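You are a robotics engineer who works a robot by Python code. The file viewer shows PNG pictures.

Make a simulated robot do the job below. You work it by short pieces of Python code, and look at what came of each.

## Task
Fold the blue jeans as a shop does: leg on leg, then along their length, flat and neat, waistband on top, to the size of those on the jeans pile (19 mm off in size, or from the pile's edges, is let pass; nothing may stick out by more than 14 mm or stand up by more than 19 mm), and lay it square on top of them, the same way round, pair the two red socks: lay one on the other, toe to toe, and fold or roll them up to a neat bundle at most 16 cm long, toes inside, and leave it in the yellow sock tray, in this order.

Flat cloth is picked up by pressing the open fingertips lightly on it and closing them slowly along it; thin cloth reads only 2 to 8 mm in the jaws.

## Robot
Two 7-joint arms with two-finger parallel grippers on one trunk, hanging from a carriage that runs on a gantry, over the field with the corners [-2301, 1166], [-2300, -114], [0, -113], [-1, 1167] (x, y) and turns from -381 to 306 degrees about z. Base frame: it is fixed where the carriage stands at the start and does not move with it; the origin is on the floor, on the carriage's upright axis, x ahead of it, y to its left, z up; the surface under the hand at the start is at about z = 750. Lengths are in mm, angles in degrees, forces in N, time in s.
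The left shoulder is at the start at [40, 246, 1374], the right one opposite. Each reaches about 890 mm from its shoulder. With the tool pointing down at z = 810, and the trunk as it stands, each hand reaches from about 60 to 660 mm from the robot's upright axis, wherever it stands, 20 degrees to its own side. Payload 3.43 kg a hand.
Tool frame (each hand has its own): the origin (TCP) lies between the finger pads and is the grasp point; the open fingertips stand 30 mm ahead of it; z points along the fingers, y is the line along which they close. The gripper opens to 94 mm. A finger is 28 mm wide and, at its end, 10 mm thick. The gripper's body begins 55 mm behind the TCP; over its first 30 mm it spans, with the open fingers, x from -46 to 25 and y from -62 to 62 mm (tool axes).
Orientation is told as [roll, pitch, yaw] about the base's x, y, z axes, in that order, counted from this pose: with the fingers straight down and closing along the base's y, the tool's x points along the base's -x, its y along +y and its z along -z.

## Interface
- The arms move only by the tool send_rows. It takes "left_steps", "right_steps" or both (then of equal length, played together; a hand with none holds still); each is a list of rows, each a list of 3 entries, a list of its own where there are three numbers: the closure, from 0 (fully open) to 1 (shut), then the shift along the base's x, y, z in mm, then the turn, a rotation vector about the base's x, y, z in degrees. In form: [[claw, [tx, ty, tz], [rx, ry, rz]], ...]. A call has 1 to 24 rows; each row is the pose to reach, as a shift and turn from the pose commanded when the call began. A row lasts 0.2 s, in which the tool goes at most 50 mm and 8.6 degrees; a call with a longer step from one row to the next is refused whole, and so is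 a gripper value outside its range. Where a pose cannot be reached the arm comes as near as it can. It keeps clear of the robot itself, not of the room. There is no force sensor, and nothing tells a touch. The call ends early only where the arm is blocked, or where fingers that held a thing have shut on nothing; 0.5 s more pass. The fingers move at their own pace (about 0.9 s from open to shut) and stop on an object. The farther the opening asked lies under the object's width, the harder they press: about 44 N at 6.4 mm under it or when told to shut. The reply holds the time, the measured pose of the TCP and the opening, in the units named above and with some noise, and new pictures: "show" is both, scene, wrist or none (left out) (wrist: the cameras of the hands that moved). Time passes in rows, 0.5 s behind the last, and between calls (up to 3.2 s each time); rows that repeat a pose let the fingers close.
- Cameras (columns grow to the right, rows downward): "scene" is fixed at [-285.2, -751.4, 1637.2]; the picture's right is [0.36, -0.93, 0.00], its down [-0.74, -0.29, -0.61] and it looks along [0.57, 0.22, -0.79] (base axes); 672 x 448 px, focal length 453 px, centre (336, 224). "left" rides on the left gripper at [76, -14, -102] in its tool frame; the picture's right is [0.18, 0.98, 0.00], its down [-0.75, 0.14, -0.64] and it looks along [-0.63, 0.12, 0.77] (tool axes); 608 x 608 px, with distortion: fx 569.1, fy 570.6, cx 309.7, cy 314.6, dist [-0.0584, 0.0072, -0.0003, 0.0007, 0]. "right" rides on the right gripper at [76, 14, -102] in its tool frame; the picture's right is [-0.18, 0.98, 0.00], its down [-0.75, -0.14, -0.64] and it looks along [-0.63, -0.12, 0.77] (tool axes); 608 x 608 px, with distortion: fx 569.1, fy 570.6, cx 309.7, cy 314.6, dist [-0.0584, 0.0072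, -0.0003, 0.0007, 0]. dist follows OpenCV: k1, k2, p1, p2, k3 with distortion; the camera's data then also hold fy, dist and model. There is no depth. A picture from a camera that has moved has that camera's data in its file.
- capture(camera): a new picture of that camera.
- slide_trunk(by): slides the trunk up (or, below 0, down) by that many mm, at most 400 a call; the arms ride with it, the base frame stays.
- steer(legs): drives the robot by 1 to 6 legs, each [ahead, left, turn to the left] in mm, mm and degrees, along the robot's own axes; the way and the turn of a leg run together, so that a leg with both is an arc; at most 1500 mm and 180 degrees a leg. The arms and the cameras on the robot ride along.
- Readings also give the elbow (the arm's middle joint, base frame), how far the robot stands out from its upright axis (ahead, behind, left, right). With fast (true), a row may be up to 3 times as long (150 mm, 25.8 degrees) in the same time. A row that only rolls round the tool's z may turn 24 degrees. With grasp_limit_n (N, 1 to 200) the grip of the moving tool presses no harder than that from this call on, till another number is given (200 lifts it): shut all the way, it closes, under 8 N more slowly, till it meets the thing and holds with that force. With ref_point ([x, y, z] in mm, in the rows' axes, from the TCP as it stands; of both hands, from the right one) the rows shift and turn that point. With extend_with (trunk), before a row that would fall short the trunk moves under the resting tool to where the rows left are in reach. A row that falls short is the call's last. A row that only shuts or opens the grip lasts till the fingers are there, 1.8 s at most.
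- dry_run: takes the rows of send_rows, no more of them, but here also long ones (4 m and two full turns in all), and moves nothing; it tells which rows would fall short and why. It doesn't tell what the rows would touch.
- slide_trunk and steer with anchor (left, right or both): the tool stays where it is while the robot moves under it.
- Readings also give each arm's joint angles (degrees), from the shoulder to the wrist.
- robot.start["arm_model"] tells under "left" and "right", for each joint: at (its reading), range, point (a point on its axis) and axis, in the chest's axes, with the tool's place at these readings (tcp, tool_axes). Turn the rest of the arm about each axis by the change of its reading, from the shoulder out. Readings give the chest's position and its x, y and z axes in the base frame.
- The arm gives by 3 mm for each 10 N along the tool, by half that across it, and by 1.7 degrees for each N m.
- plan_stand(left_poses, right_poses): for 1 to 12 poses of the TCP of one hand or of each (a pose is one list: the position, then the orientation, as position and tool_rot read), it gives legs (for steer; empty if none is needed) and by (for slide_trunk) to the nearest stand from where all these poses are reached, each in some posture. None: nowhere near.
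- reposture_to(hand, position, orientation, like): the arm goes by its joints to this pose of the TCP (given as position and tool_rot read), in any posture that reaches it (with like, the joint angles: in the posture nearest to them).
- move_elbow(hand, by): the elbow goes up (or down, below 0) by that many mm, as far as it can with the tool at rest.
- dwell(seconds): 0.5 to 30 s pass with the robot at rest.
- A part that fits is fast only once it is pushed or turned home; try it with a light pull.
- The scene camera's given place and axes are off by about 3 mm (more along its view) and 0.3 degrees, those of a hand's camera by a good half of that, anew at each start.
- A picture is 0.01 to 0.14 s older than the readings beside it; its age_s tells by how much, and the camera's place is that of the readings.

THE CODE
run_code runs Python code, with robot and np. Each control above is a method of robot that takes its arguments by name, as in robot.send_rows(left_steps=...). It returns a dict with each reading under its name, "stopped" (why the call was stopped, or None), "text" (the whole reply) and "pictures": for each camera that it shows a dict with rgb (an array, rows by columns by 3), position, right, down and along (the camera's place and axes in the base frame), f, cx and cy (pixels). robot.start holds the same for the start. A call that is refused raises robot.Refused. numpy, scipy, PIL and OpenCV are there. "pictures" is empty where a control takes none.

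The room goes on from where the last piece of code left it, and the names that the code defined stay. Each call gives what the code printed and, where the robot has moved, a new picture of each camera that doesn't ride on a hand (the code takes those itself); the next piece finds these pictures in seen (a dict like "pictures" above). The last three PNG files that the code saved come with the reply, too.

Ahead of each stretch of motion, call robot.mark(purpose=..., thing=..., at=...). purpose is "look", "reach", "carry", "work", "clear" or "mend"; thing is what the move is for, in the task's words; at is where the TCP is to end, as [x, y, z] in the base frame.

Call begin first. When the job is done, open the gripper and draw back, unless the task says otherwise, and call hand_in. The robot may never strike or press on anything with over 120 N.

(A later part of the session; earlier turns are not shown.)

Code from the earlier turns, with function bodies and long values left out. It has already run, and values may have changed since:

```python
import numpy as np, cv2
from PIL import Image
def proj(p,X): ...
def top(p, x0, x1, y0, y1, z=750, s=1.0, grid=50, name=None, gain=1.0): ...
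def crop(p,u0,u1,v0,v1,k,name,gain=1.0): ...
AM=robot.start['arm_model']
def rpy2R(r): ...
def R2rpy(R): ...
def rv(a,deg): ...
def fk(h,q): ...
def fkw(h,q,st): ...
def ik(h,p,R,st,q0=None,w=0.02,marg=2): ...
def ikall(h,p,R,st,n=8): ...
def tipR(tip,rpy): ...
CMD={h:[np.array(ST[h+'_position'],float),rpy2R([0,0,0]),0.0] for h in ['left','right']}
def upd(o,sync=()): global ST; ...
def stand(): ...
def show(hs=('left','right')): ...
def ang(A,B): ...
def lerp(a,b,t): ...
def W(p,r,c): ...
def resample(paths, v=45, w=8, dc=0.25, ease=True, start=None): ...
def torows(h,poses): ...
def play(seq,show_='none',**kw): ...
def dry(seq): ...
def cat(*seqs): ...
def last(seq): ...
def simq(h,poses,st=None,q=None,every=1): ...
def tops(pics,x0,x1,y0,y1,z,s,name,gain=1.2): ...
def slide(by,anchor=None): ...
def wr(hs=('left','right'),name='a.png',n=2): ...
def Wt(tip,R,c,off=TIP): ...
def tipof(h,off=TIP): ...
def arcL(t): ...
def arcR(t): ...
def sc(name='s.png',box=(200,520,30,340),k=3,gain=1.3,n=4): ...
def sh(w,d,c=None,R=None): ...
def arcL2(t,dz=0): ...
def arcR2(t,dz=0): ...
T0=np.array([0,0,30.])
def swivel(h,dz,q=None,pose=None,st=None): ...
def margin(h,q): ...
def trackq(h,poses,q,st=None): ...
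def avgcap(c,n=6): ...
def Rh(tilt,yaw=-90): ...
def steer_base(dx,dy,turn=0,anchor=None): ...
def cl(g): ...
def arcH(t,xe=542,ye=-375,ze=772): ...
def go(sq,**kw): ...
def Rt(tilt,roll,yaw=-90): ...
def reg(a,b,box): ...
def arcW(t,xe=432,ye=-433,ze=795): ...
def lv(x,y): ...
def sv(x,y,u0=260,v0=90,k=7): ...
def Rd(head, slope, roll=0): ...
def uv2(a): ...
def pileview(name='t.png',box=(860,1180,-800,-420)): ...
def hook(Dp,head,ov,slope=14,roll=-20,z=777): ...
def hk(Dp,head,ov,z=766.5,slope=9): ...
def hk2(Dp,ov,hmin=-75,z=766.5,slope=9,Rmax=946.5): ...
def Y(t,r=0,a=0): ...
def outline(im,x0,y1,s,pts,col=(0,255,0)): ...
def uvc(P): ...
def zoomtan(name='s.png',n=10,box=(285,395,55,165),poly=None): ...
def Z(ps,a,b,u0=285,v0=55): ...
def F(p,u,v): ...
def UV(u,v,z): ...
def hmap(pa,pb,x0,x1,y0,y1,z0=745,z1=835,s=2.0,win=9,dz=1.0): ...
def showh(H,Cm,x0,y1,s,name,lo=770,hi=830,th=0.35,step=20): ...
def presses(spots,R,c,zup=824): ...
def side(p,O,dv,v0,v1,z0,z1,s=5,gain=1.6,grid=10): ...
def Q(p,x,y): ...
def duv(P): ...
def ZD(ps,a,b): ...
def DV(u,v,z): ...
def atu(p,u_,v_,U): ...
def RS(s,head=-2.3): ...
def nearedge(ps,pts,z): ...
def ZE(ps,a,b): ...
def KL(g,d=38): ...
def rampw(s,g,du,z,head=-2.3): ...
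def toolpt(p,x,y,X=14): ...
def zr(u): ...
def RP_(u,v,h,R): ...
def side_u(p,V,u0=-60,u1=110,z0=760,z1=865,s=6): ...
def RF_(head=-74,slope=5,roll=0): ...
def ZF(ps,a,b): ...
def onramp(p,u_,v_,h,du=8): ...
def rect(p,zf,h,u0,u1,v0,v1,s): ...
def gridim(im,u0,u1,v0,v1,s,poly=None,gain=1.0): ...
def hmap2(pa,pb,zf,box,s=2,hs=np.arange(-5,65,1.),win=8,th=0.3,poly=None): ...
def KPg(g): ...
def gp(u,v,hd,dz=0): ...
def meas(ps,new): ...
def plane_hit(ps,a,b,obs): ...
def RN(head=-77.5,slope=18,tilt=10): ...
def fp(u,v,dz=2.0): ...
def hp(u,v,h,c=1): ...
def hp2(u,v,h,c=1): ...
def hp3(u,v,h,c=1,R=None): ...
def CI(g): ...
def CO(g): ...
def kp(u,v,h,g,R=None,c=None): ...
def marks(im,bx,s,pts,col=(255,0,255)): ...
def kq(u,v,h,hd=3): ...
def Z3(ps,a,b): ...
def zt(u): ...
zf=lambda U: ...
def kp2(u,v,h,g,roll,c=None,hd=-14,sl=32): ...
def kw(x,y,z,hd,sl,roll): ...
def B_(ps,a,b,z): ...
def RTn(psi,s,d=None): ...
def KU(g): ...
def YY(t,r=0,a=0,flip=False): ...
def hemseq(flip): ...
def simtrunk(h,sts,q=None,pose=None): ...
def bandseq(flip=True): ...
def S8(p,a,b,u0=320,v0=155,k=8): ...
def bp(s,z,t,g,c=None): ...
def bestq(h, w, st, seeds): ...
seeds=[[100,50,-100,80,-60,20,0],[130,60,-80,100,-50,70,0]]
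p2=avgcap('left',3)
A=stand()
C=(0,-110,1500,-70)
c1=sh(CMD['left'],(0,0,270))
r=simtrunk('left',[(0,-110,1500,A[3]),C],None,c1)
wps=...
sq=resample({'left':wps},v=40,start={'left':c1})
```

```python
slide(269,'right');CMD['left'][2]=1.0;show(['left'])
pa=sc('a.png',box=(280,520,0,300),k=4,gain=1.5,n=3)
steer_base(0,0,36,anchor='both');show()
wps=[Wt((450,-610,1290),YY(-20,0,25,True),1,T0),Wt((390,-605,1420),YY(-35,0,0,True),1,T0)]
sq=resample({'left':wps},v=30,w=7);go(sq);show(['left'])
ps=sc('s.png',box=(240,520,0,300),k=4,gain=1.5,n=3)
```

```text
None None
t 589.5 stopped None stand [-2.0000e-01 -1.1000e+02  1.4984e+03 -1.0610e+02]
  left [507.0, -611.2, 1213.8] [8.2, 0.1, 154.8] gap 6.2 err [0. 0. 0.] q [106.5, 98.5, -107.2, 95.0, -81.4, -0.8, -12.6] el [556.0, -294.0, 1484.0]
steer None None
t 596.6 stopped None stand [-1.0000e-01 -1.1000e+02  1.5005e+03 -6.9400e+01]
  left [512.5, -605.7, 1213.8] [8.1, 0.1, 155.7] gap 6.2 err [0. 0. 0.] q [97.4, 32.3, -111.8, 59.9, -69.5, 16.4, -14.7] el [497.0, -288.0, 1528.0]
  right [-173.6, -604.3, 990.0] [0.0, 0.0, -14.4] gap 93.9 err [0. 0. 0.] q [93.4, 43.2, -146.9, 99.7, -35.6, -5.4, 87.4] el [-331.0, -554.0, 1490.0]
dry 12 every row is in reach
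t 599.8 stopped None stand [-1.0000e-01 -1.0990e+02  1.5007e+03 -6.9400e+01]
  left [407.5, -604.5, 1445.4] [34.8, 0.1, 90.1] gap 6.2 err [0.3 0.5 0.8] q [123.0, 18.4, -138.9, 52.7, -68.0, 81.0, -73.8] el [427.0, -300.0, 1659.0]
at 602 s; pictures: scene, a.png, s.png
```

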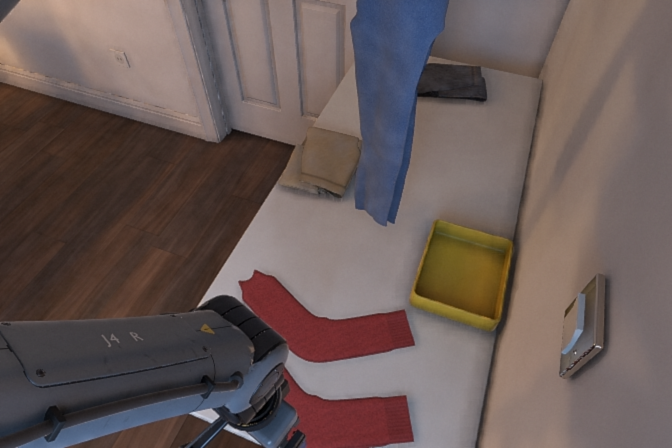

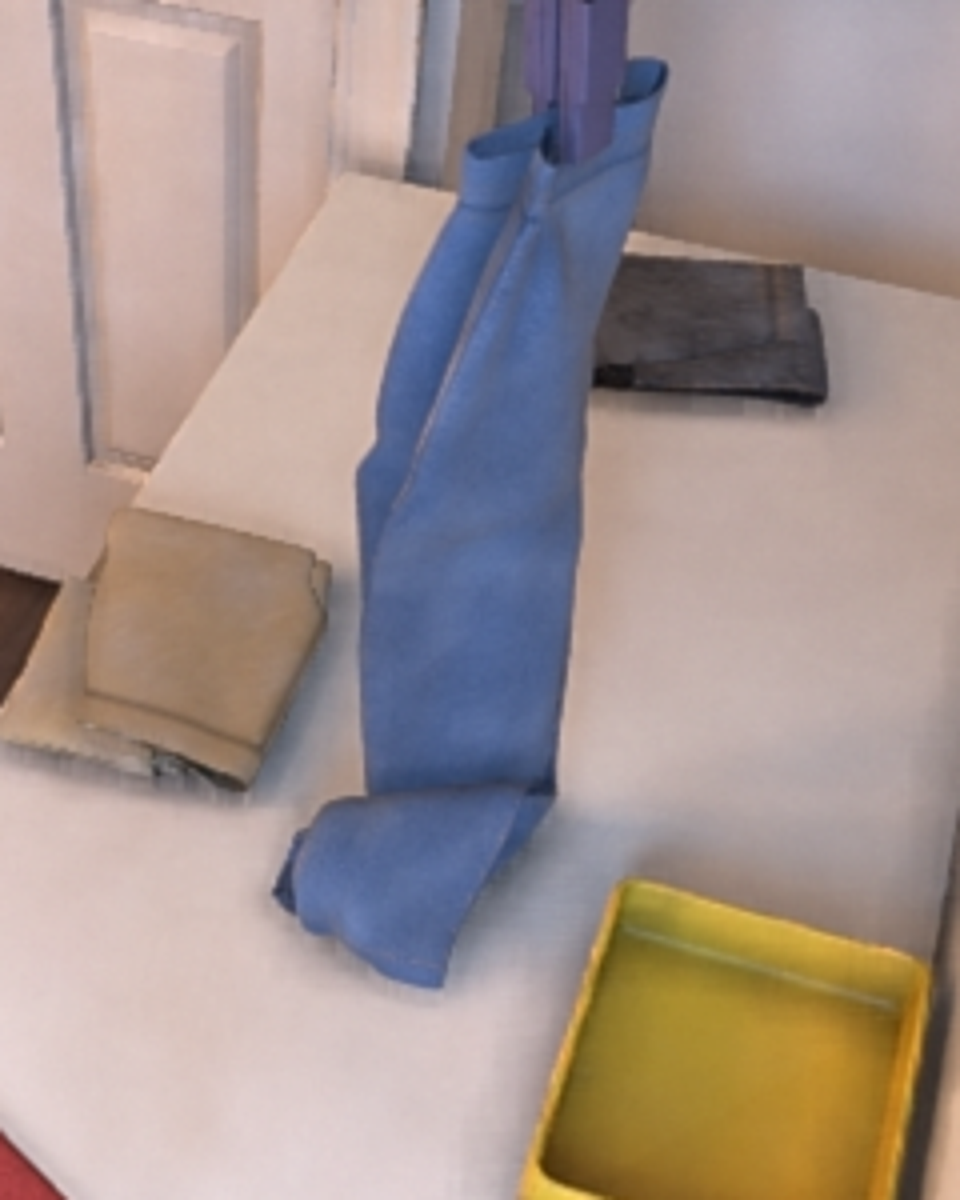

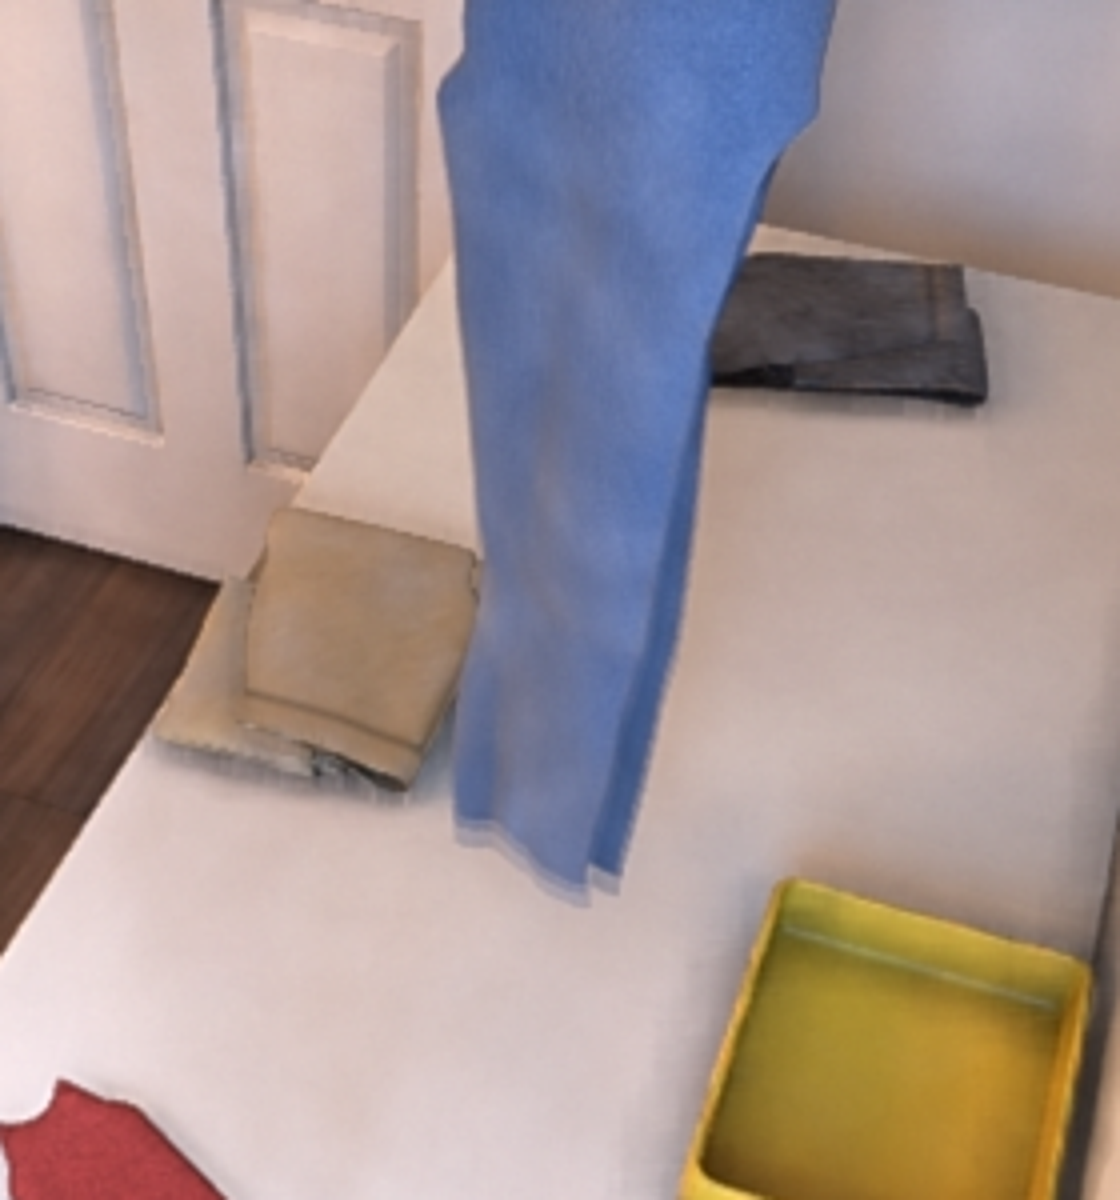

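```python
def vplane(p,x,y0,y1,z0,z1,s=1.5,gain=1.4,grid=50):
    # view from -x : image left = +y
    ys=y1-np.arange(int((y1-y0)*s))/s; zs=z1-np.arange(int((z1-z0)*s))/s
    Yy,Zz=np.meshgrid(ys,zs);uv=proj(p,np.stack([np.full_like(Yy,x),Yy,Zz],-1)).astype(np.float32)
    im=np.clip(cv2.remap(p['rgb'],uv[...,0],uv[...,1],cv2.INTER_CUBIC).astype(float)*gain,0,255).astype(np.uint8);o=im.copy()
    for y in range(int(np.ceil(y0/grid)*grid),int(y1),grid): c=int((y1-y)*s);cv2.line(o,(c,0),(c,im.shape[0]),(255,255,0),1)
    for z in range(int(np.ceil(z0/grid)*grid),int(z1),grid): c=int((z1-z)*s);cv2.line(o,(0,c),(im.shape[1],c),(255,255,0),1)
    im=cv2.addWeighted(im,.75,o,.25,0)
    for y in range(int(np.ceil(y0/grid)*grid),int(y1),grid): cv2.putText(im,str(y),(int((y1-y)*s)+2,12),0,.4,(0,255,0),1)
    for z in range(int(np.ceil(z0/grid)*grid),int(z1),grid): cv2.putText(im,str(z),(2,int((z1-z)*s)-2),0,.4,(0,255,0),1)
    return im
ps=avgcap('scene',8);print(tipof('left',T0))
Image.fromarray(vplane(ps,388,-740,-440,740,1360,s=2)).save('t.png')
pl=avgcap('left',3);Image.fromarray(pl['rgb'][::-1,::-1]).save('a.png')
```

```text
[ 390.37869409 -604.57287766 1420.76556125]
at 606 s; pictures: t.png, a.png
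```

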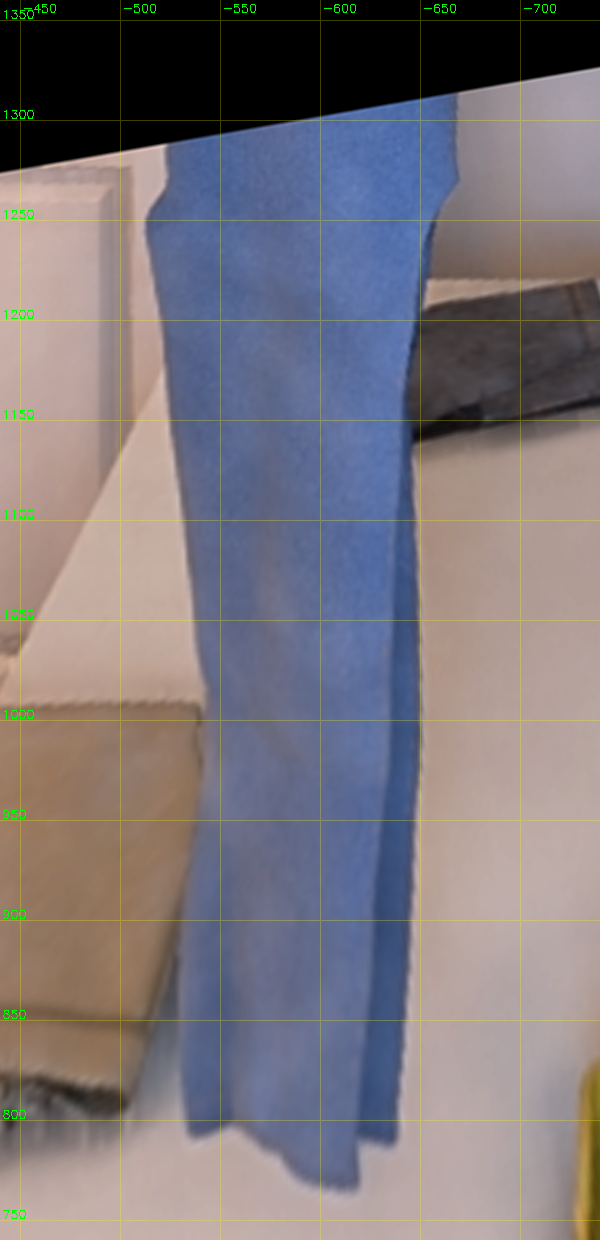

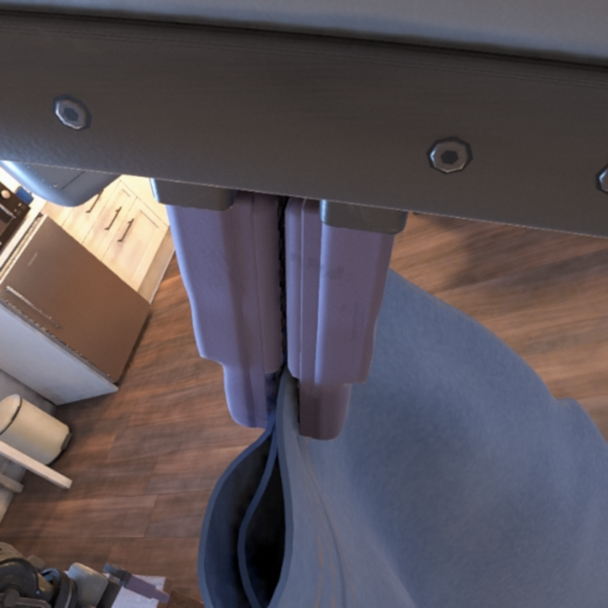

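```python
wps=[Wt((310,-510,1425),YY(-35,0,4,True),1,T0),Wt((225,-410,1420),YY(-30,0,8,True),1,T0),Wt((205,-388,1412),YY(-28,0,8,True),1,T0)]
sq=resample({'left':wps},v=[22,22,12],w=7);go(sq);show(['left'])
ps=avgcap('scene',5);crop(ps,160,420,0,320,4,'s.png',1.5)
Image.fromarray(vplane(ps,205,-520,-260,740,1360,s=2)).save('t.png')
top(ps,380,700,-530,-270,z=770,s=3.5,gain=1.5,name='a.png');
```

```text
dry 16 every row is in reach
t 609.4 stopped None stand [-1.0000e-01 -1.1000e+02  1.5015e+03 -6.9400e+01]
  left [219.2, -385.6, 1438.6] [28.4, -0.1, 98.2] gap 6.2 err [0.3 0.4 0.1] q [121.7, 53.5, -91.3, 131.4, -63.4, 38.7, -7.4] el [550.0, -153.0, 1620.0]
at 612 s; pictures: scene, s.png, t.png, a.png
```

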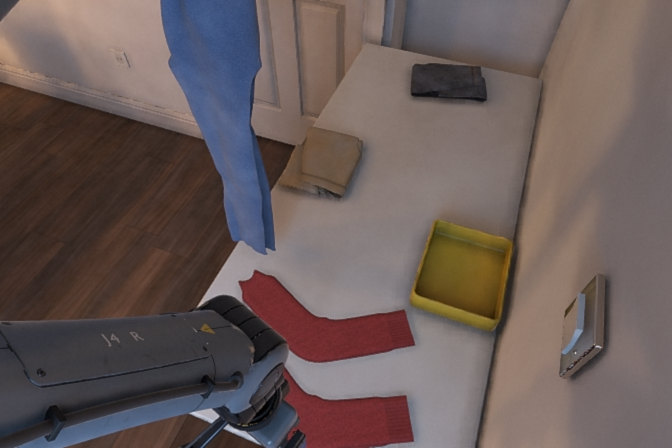

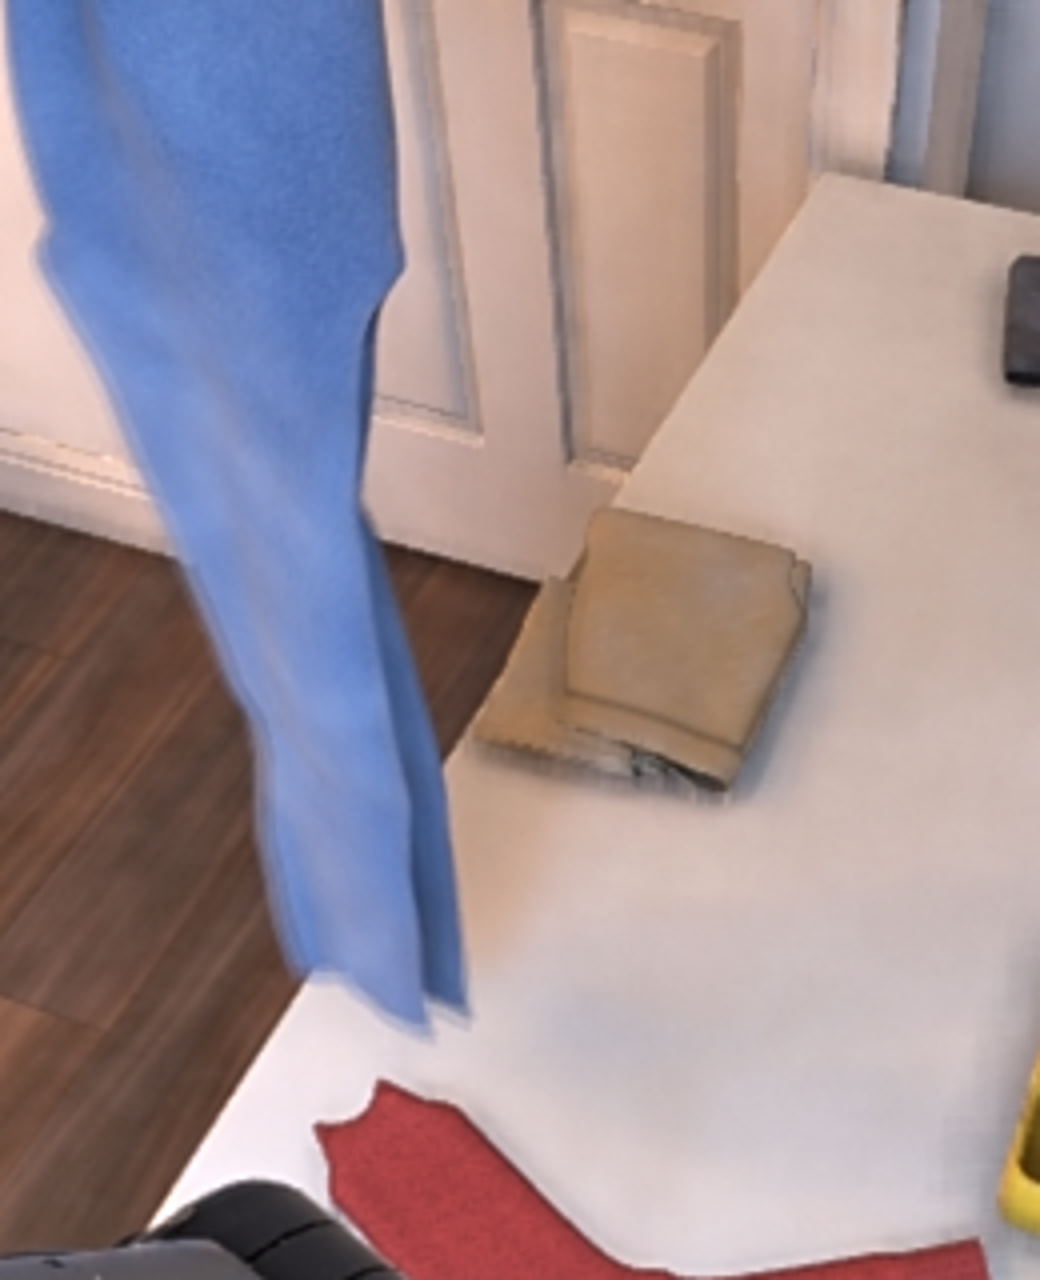

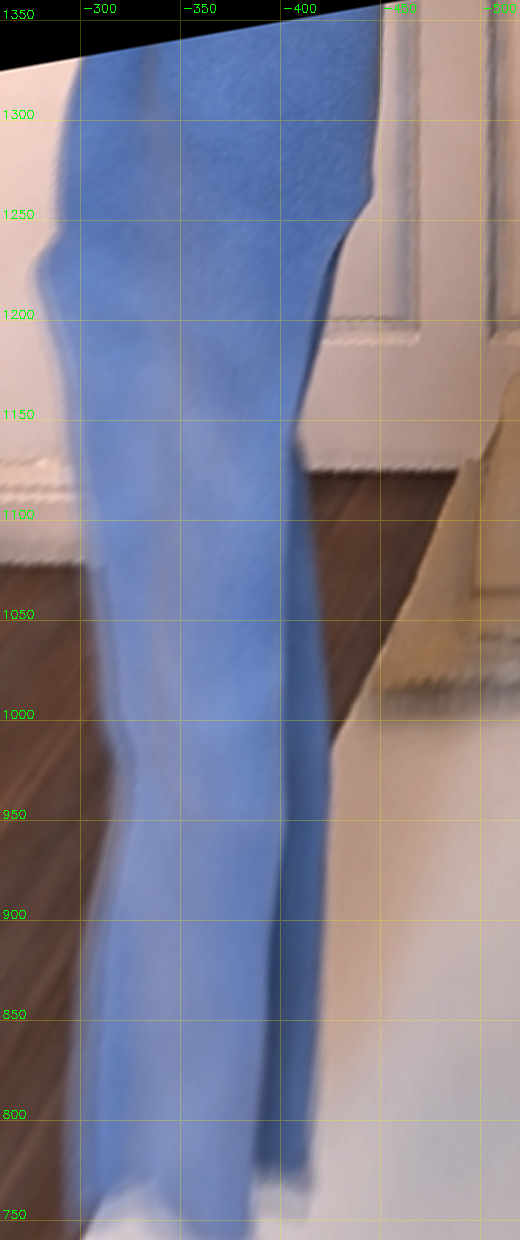

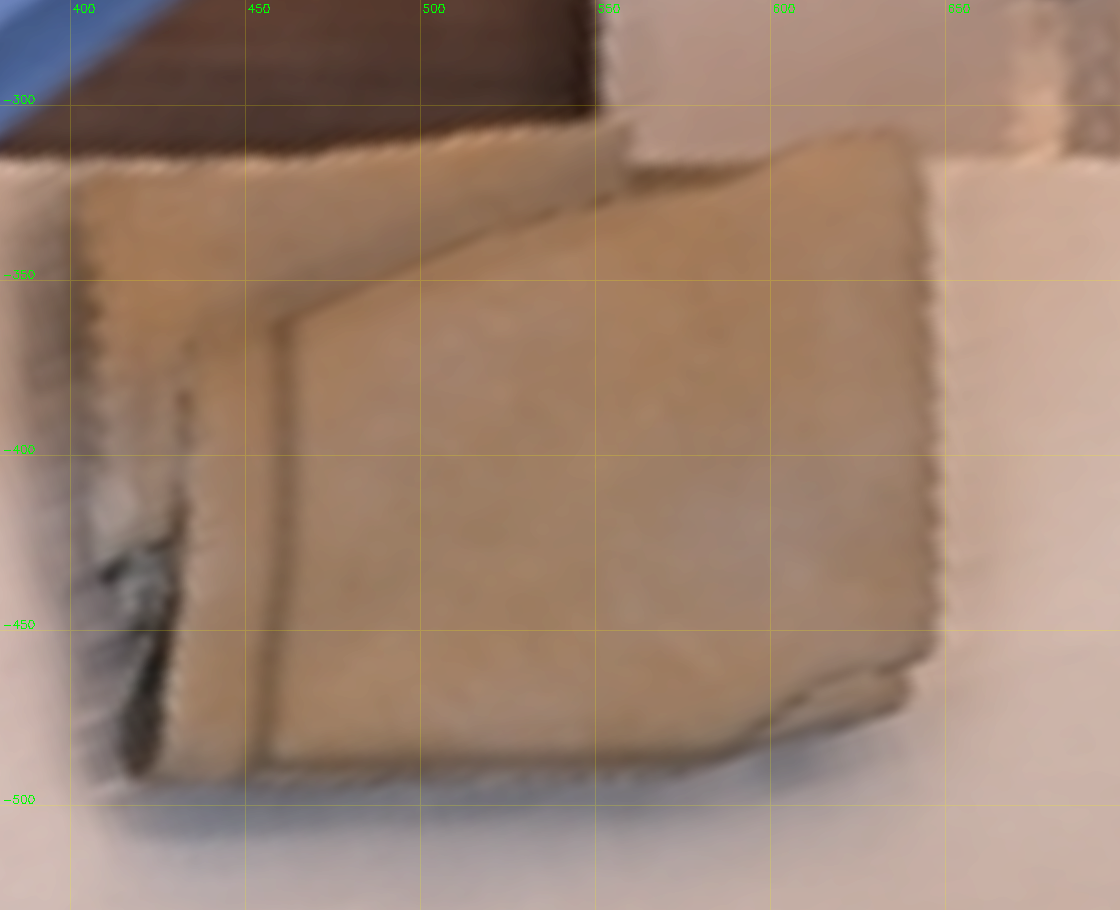

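```python
wps=[Wt((228,-389,1378),YY(-28,0,6,True),1,T0),Wt((290,-390,1325),YY(-26,0,4,True),1,T0),Wt((370,-391,1275),YY(-22,0,2,True),1,T0)]
sq=resample({'left':wps},v=[12,16,16],w=7);go(sq);show(['left'])
ps=avgcap('scene',6);crop(ps,200,420,0,300,4,'s.png',1.5)
top(ps,130,480,-520,-260,z=754,s=3.5,gain=1.5,name='t.png');
```

```text
dry 16 every row is in reach
t 616.1 stopped None stand [-1.0000e-01 -1.1000e+02  1.5002e+03 -6.9400e+01]
  left [381.5, -390.5, 1303.2] [22.0, -0.2, 92.1] gap 5.9 err [0.3 0.1 0.4] q [113.9, 64.5, -109.0, 119.1, -73.7, 27.9, -50.7] el [576.0, -110.1, 1561.0]
at 617 s; pictures: scene, s.png, t.png
```

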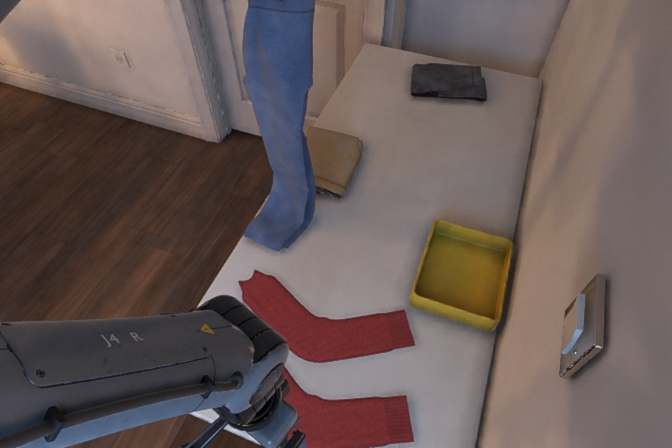

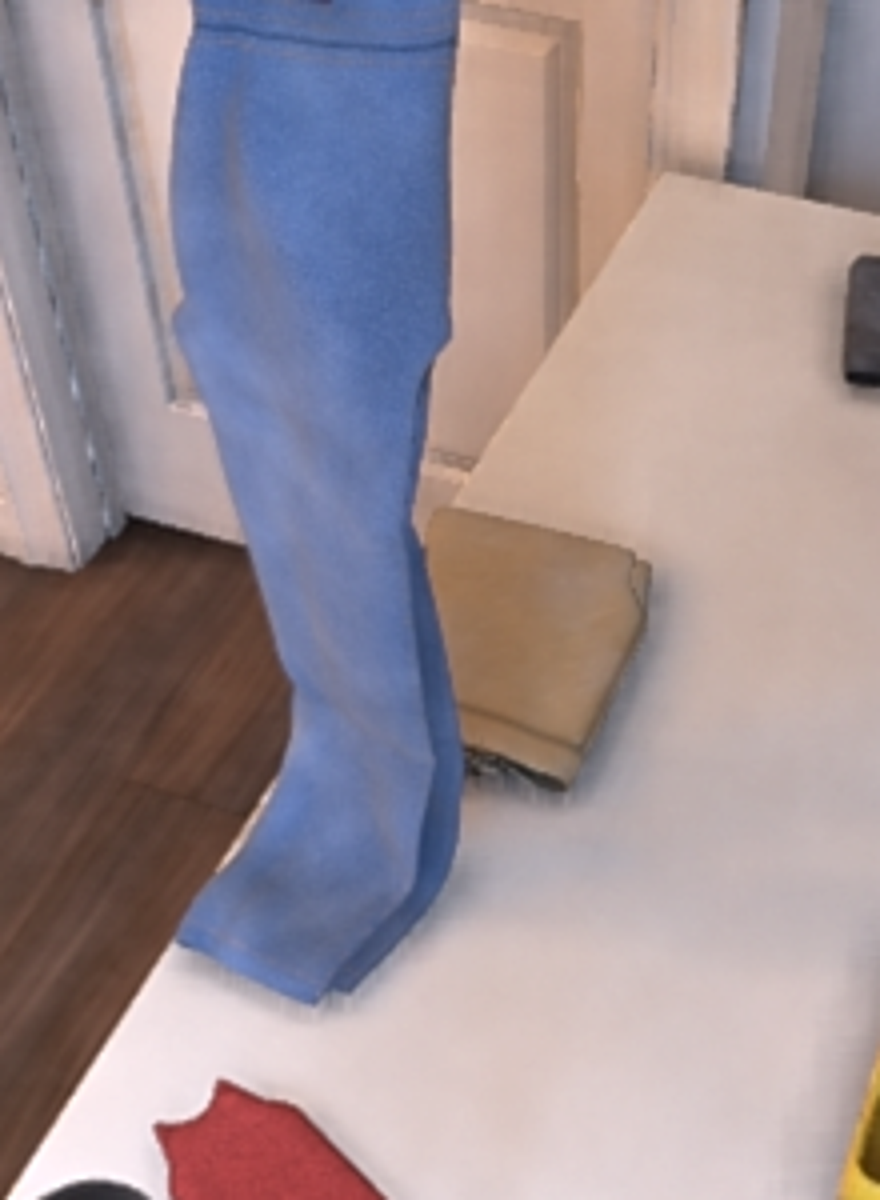

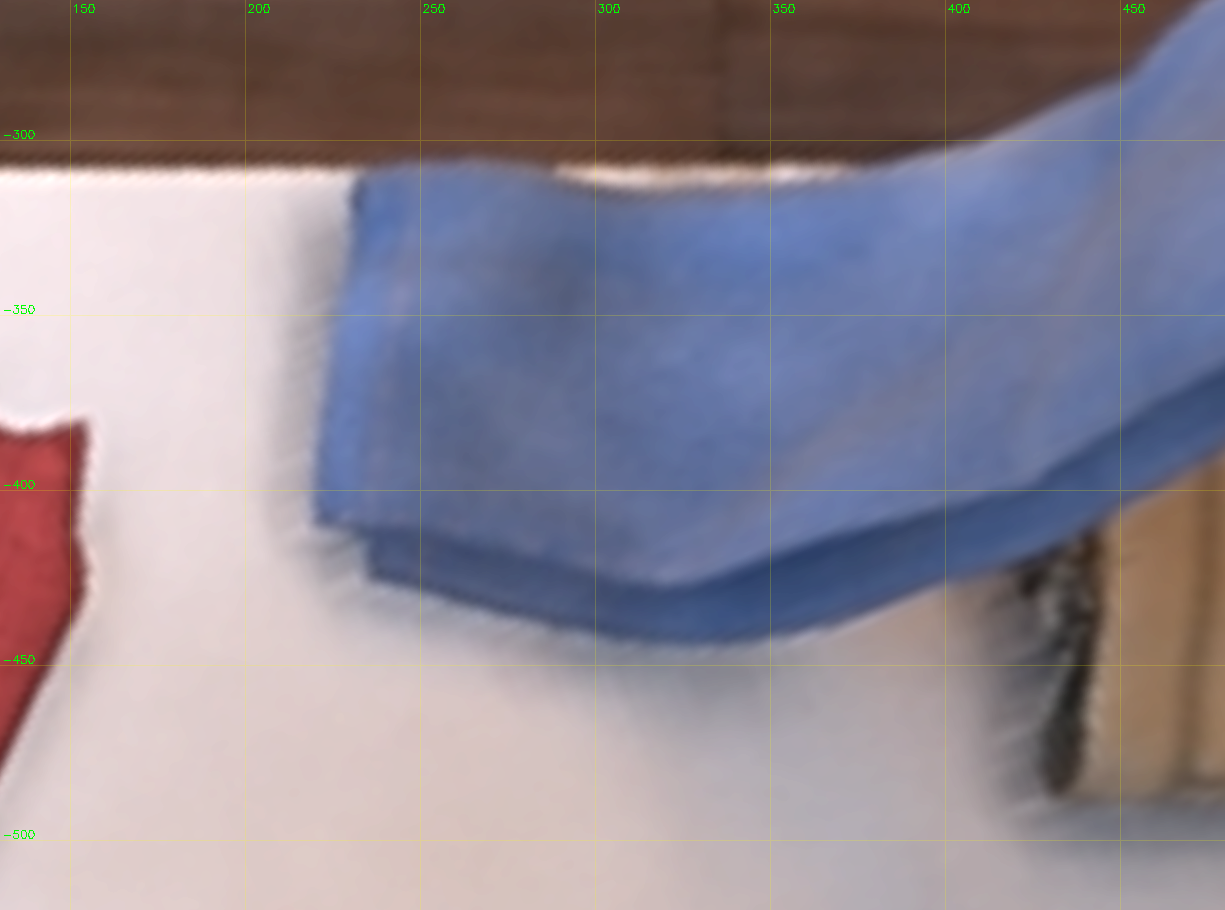

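```python
wps=[Wt((387,-393,1275),YY(-22,0,2,True),1,T0),Wt((480,-400,1187),YY(-20,0,0,True),1,T0),Wt((598,-410,1085),YY(-14,0,0,True),1,T0)]
sq=resample({'left':wps},v=[10,20,20],w=7);go(sq);show(['left'])
ps=avgcap('scene',6);crop(ps,220,420,20,280,5,'s.png',1.5)
top(ps,200,700,-540,-260,z=775,s=3,gain=1.5,name='t.png');
```

```text
dry 17 every row is in reach
t 621.3 stopped None stand [-2.0000e-01 -1.1010e+02  1.5015e+03 -6.9400e+01]
  left [604.7, -410.1, 1114.2] [14.1, -0.1, 90.1] gap 5.9 err [-0.6 -0.1  0.1] q [94.5, 56.1, -123.9, 72.1, -62.4, 25.3, -92.5] el [568.1, -165.0, 1501.0]
at 622 s; pictures: scene, s.png, t.png
```

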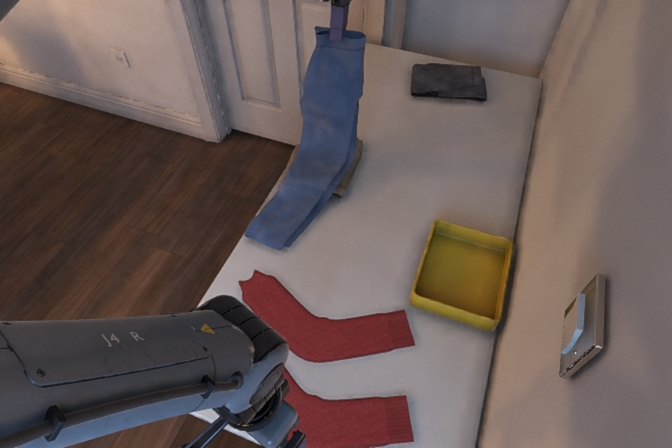

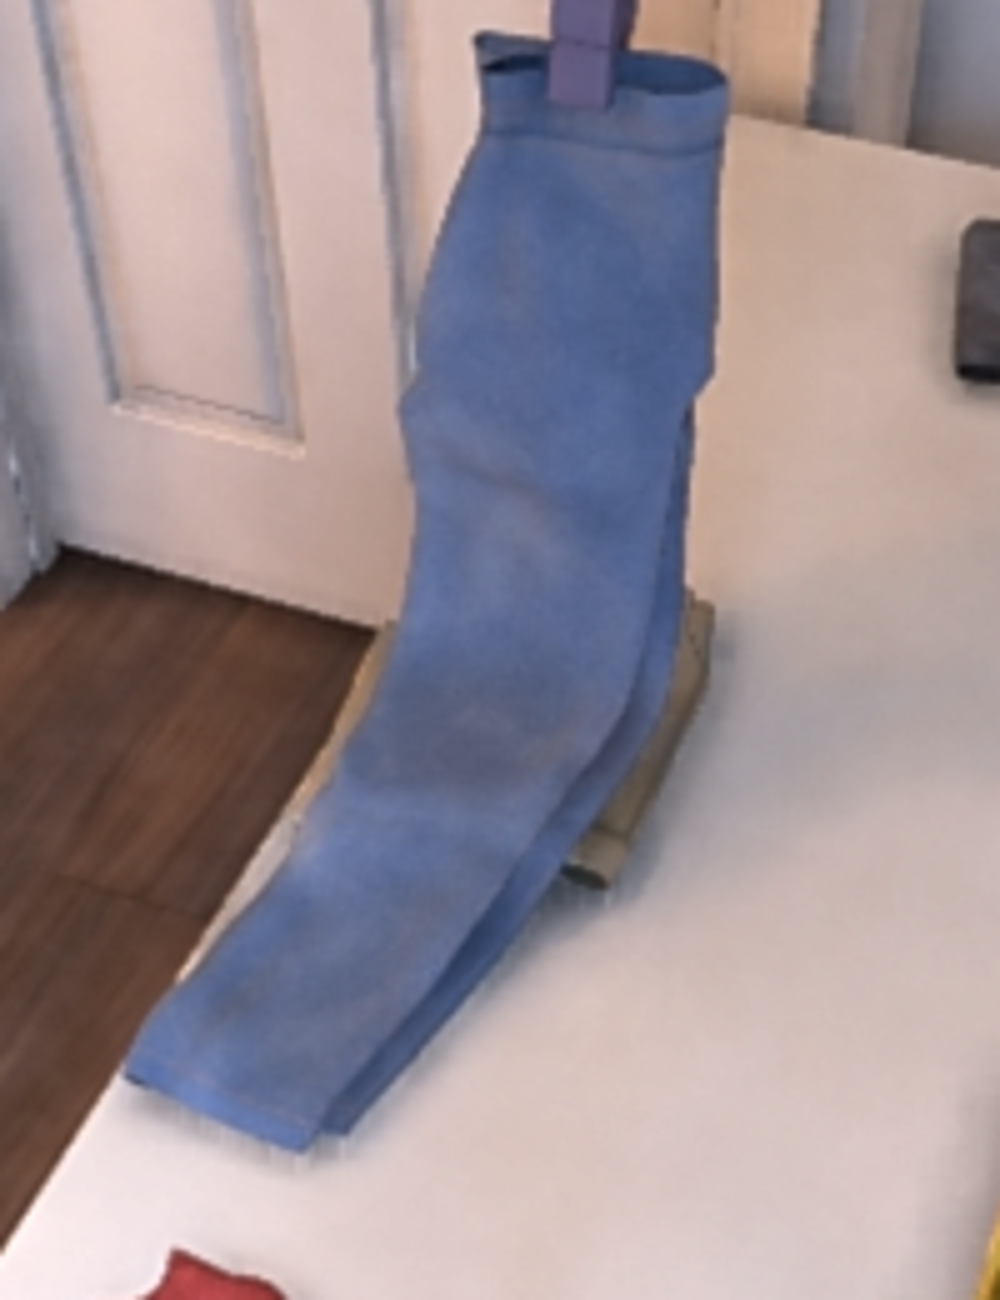

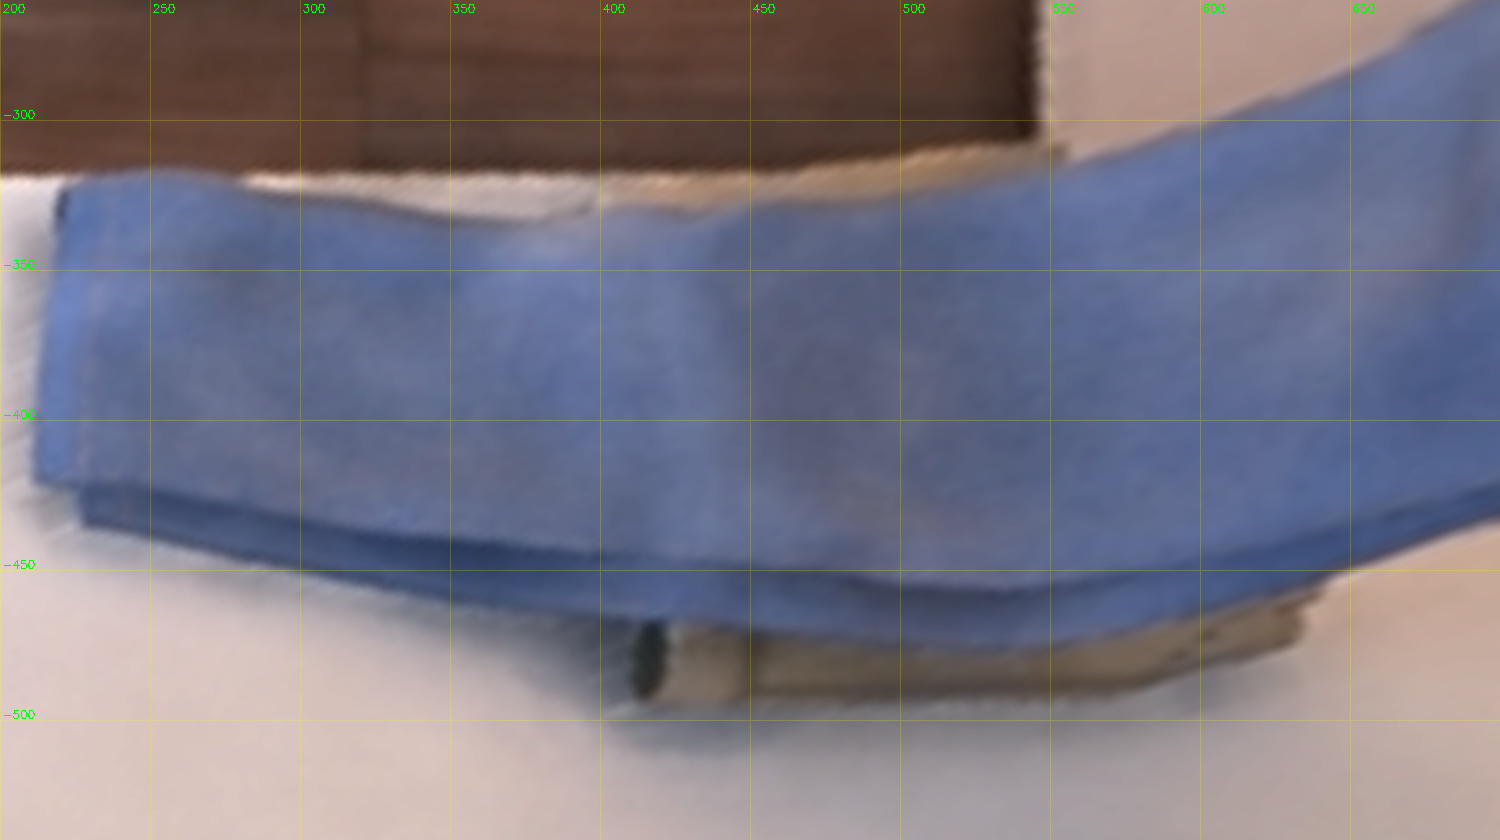

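```python
wps=[Wt((715,-412,965),YY(0,0,0,True),1,T0),Wt((770,-414,895),YY(14,0,0,True),1,T0)]
sq=resample({'left':wps},v=18,w=6);simq('left',sq['left'],every=3);go(sq);show(['left'])
ps=avgcap('scene',8);crop(ps,220,420,50,270,5,'s.png',1.5)
top(ps,200,760,-540,-260,z=780,s=2.8,gain=1.5,name='t.png');
```

```text
left 0 [ 611. -410. 1108.] 0.0 0.0 [  94.   56. -124.   71.  -62.   25.  -93.] [ 567. -168. 1498.]
left 3 [ 647. -411. 1069.] 0.0 0.0 [  88.   52. -126.   62.  -56.   25.  -96.] [ 559. -188. 1477.]
left 6 [ 683. -411. 1030.] 0.0 0.0 [  82.   46. -128.   50.  -51.   26.  -97.] [ 545. -212. 1447.]
left 9 [ 718. -412.  990.] 0.0 0.0 [  74.   39. -132.   33.  -44.   31.  -97.] [ 518. -238. 1403.]
left 12 [ 748. -413.  946.] 0.3 0.1 [  61.   28. -145.   11.  -29.   39.  -84.] [ 468. -250. 1328.]
left 13 [ 758. -414.  931.] 5.4 1.3 [  59.   28. -145.   10.  -27.   35.  -82.] [ 465. -245. 1319.]
left 14 [ 763. -414.  924.] 8.4 2.0 [  58.   28. -145.   10.  -26.   32.  -81.] [ 463. -243. 1315.]
dry 15 left hand would fall short: row 14, 15 (row 14: joint 3 at its end (1 is at the shoulder); short by 15.0 mm and 2.0 degrees; the last pose is in reach with the trunk moved by -150.0 mm; with extend_with the robot looks for a place from which the rows are in reach)
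Traceback (most recent call last):
  File "code263", line 2, in <module>
    sq=resample({'left':wps},v=18,w=6);simq('left',sq['left'],every=3);go(sq);show(['left'])
                                                                       ~~^^^^
  File "code33", line 4, in go
    if 'every row' not in o['text']: raise SystemExit('not in reach')
                                     ^^^^^^^^^^^^^^^^^^^^^^^^^^^^^^^^
SystemExit: not in reach
at 622 s; pictures: scene
```

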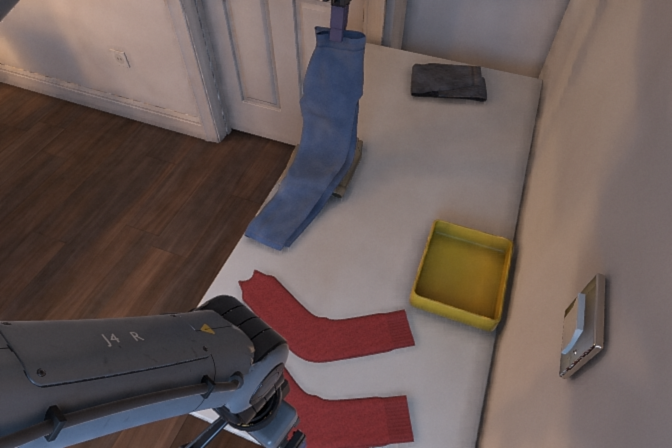

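```python
s1=resample({'left':[Wt((690,-412,992),YY(-2,0,0,True),1,T0)]},v=18,w=6);go(s1)
slide(-170,'both');CMD['left'][2]=1.0;show()
wps=[Wt((735,-413,942),YY(5,0,0,True),1,T0),Wt((775,-414,892),YY(10,0,0,True),1,T0)]
sq=resample({'left':wps},v=18,w=6);go(sq);show(['left'])
ps=avgcap('scene',8);crop(ps,220,420,50,270,5,'s.png',1.5)
top(ps,200,760,-540,-260,z=780,s=2.8,gain=1.5,name='t.png');
```

```text
dry 8 every row is in reach
None None
t 627.2 stopped None stand [-1.0000e-01 -1.1010e+02  1.3309e+03 -6.9400e+01]
  left [690.7, -412.3, 1022.5] [2.0, 0.1, 90.1] gap 5.9 err [0. 0. 0.] q [104.8, 55.3, -127.4, 64.9, -70.7, 20.0, -100.6] el [566.0, -166.0, 1367.0]
  right [-173.8, -604.3, 990.9] [0.0, 0.0, -14.4] gap 93.9 err [0. 0. 0.] q [120.9, 53.2, -146.4, 118.1, -54.9, 2.4, 91.6] el [-391.0, -512.0, 1420.0]
dry 9 every row is in reach
t 629.9 stopped None stand [-1.0000e-01 -1.1000e+02  1.3301e+03 -6.9400e+01]
  left [769.7, -413.2, 921.1] [-10.0, 0.0, 90.0] gap 5.9 err [-0.1  0.8 -0.4] q [86.3, 47.1, -126.1, 43.1, -56.5, 15.7, -105.7] el [548.0, -212.0, 1296.0]
at 630 s; pictures: scene, s.png, t.png
```

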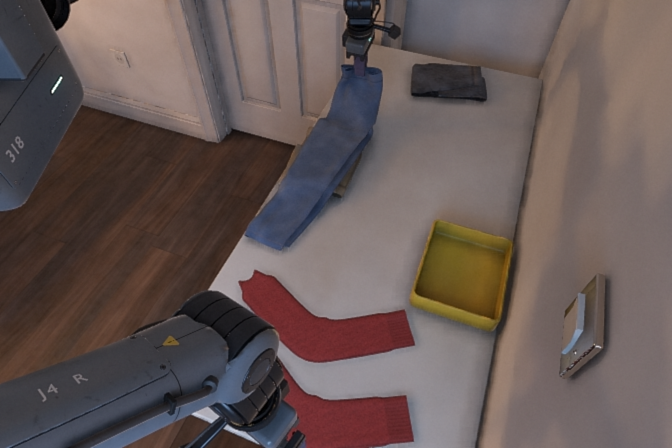

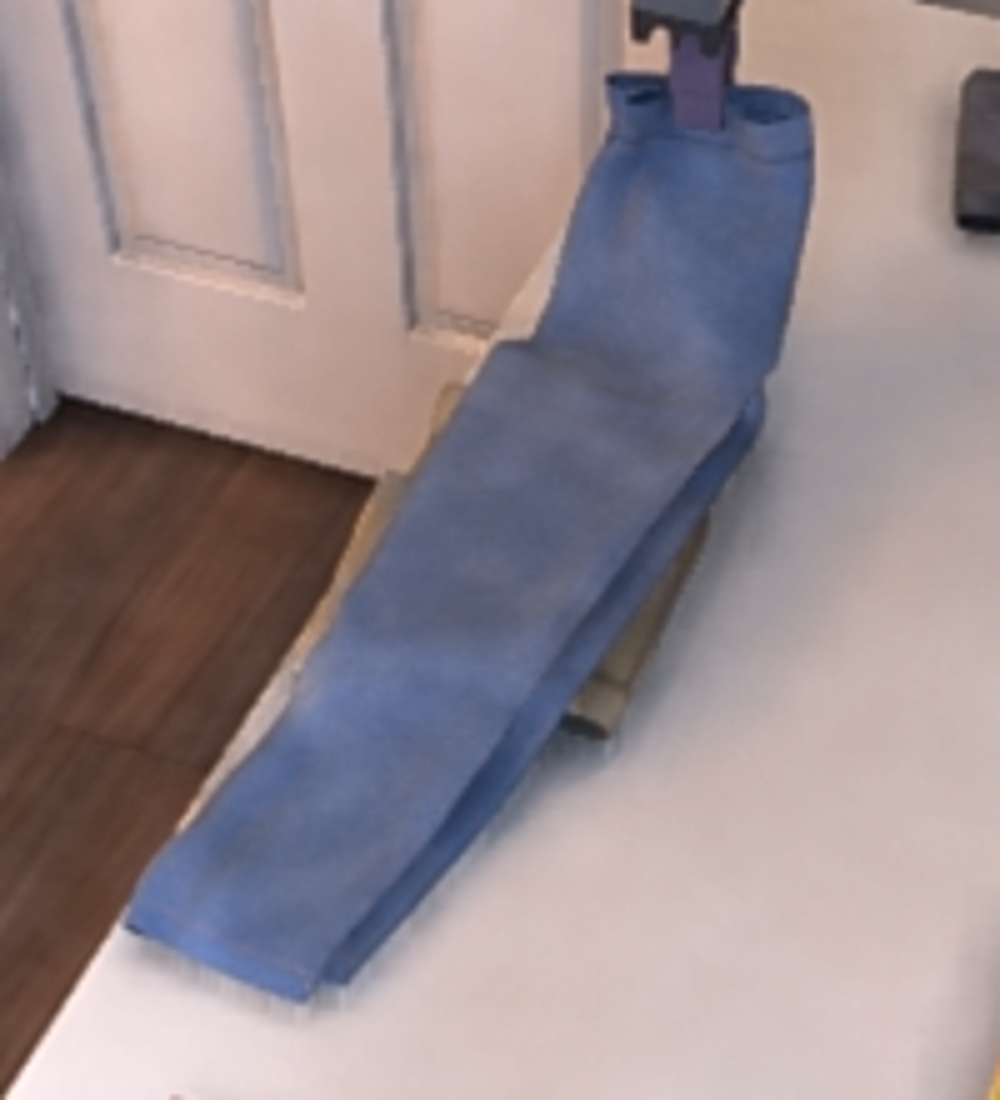

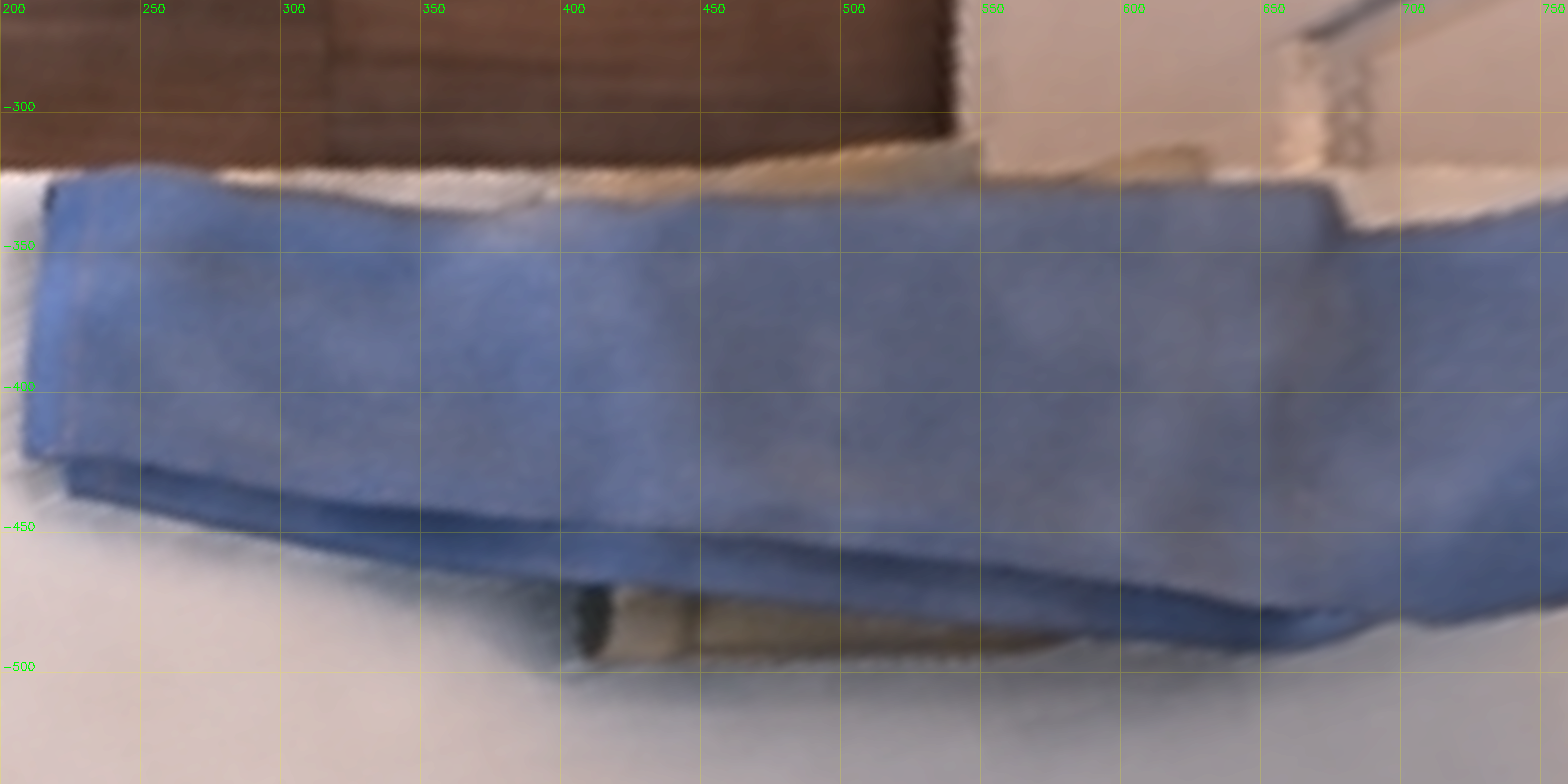

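```python
robot.mark(purpose='reach',thing='blue jeans: hems',at=[232,-362,783])
wps=[Wt((20,-500,930),YY(0,0,-50,True),0.2,T0),Wt((228,-385,850),YY(0,0,0,True),cl(50),T0)]
sq=resample({'right':wps},v=45,w=8)
nx=resample({'right':[Wt((230,-362,752),YY(8,0,0,True),cl(50),T0),Wt((270,-362,880),YY(20,0,0,True),1,T0),Wt((400,-362,940),YY(0,0,0,True),1,T0),Wt((570,-370,795),YY(-10,0,0,True),1,T0)]},v=40,start=last(sq))
simq('right',cat(sq,nx)['right'],every=3);dry(cat(sq,nx))
```

```text
right 0 [-161. -597.  989.] 0.0 0.0 [ 120.   51. -145.  119.  -55.    2.   91.] [-381. -518. 1419.]
right 3 [ -81. -554.  976.] 0.0 0.0 [ 114.   38. -140.  122.  -51.   -1.   84.] [-303. -550. 1422.]
right 6 [  -1. -511.  963.] 0.0 0.0 [ 109.   23. -135.  120.  -50.   -1.   76.] [-212. -563. 1416.]
right 9 [  88. -462.  934.] 0.0 0.0 [ 104.    5. -131.  112.  -48.   -1.   65.] [-106. -550. 1390.]
right 12 [ 181. -411.  898.] 0.0 0.0 [  99.  -13. -131.   97.  -47.    4.   50.] [  -9. -502. 1358.]
right 15 [ 228. -381.  861.] 0.0 0.0 [  91.  -21. -132.   86.  -47.    3.   39.] [  26. -472. 1317.]
right 18 [ 234. -362.  814.] 0.0 0.0 [  84.  -19. -136.   86.  -37.   -9.   36.] [  15. -477. 1275.]
right 21 [ 275. -362.  915.] 0.0 0.0 [  95.  -16. -125.   95.  -39.   -9.   40.] [   6. -491. 1342.]
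right 23 [ 346. -362.  946.] 4.7 1.8 [ 68. -21. -88.  64. -80. -25.  11.] [  24. -446. 1216.]
right 24 [ 381. -362.  961.] 25.0 9.5 [ 71. -21. -88.  64. -77. -21.  10.] [  26. -451. 1230.]
right 25 [ 413. -363.  959.] 42.6 16.0 [ 70. -21. -87.  62. -73. -21.   7.] [  25. -450. 1226.]
right 26 [ 443. -364.  935.] 56.6 21.0 [ 63. -21. -84.  58. -69. -28.  -1.] [  21. -438. 1196.]
right 27 [ 472. -365.  910.] 71.2 26.0 [ 55. -21. -79.  56. -62. -38. -14.] [  13. -419. 1161.]
right 28 [ 502. -367.  886.] 88.0 30.5 [ 44. -21. -71.  55. -50. -50. -34.] [ 1.000e+00 -3.890e+02  1.119e+03]
right 29 [ 531. -368.  861.] 110.4 34.2 [ 40. -21. -71.  54. -40. -52. -44.] [  -5. -374. 1104.]
right 30 [ 560. -369.  837.] 135.6 37.7 [ 39. -21. -72.  52. -34. -49. -48.] [  -6. -370. 1100.]
right 31 [ 575. -370.  825.] 149.0 39.4 [ 39. -21. -73.  52. -32. -47. -49.] [  -7. -368. 1099.]
dry 32 right hand would fall short: row 19, 20, 21, 22, 23, 24 (row 19: joint 2 at its end (1 is at the shoulder); short by 39.0 mm and 5.0 degrees; no clear posture reaches the last pose from here; with extend_with the robot looks for a place from which the rows are in reach)
at 630 s; pictures: scene
```

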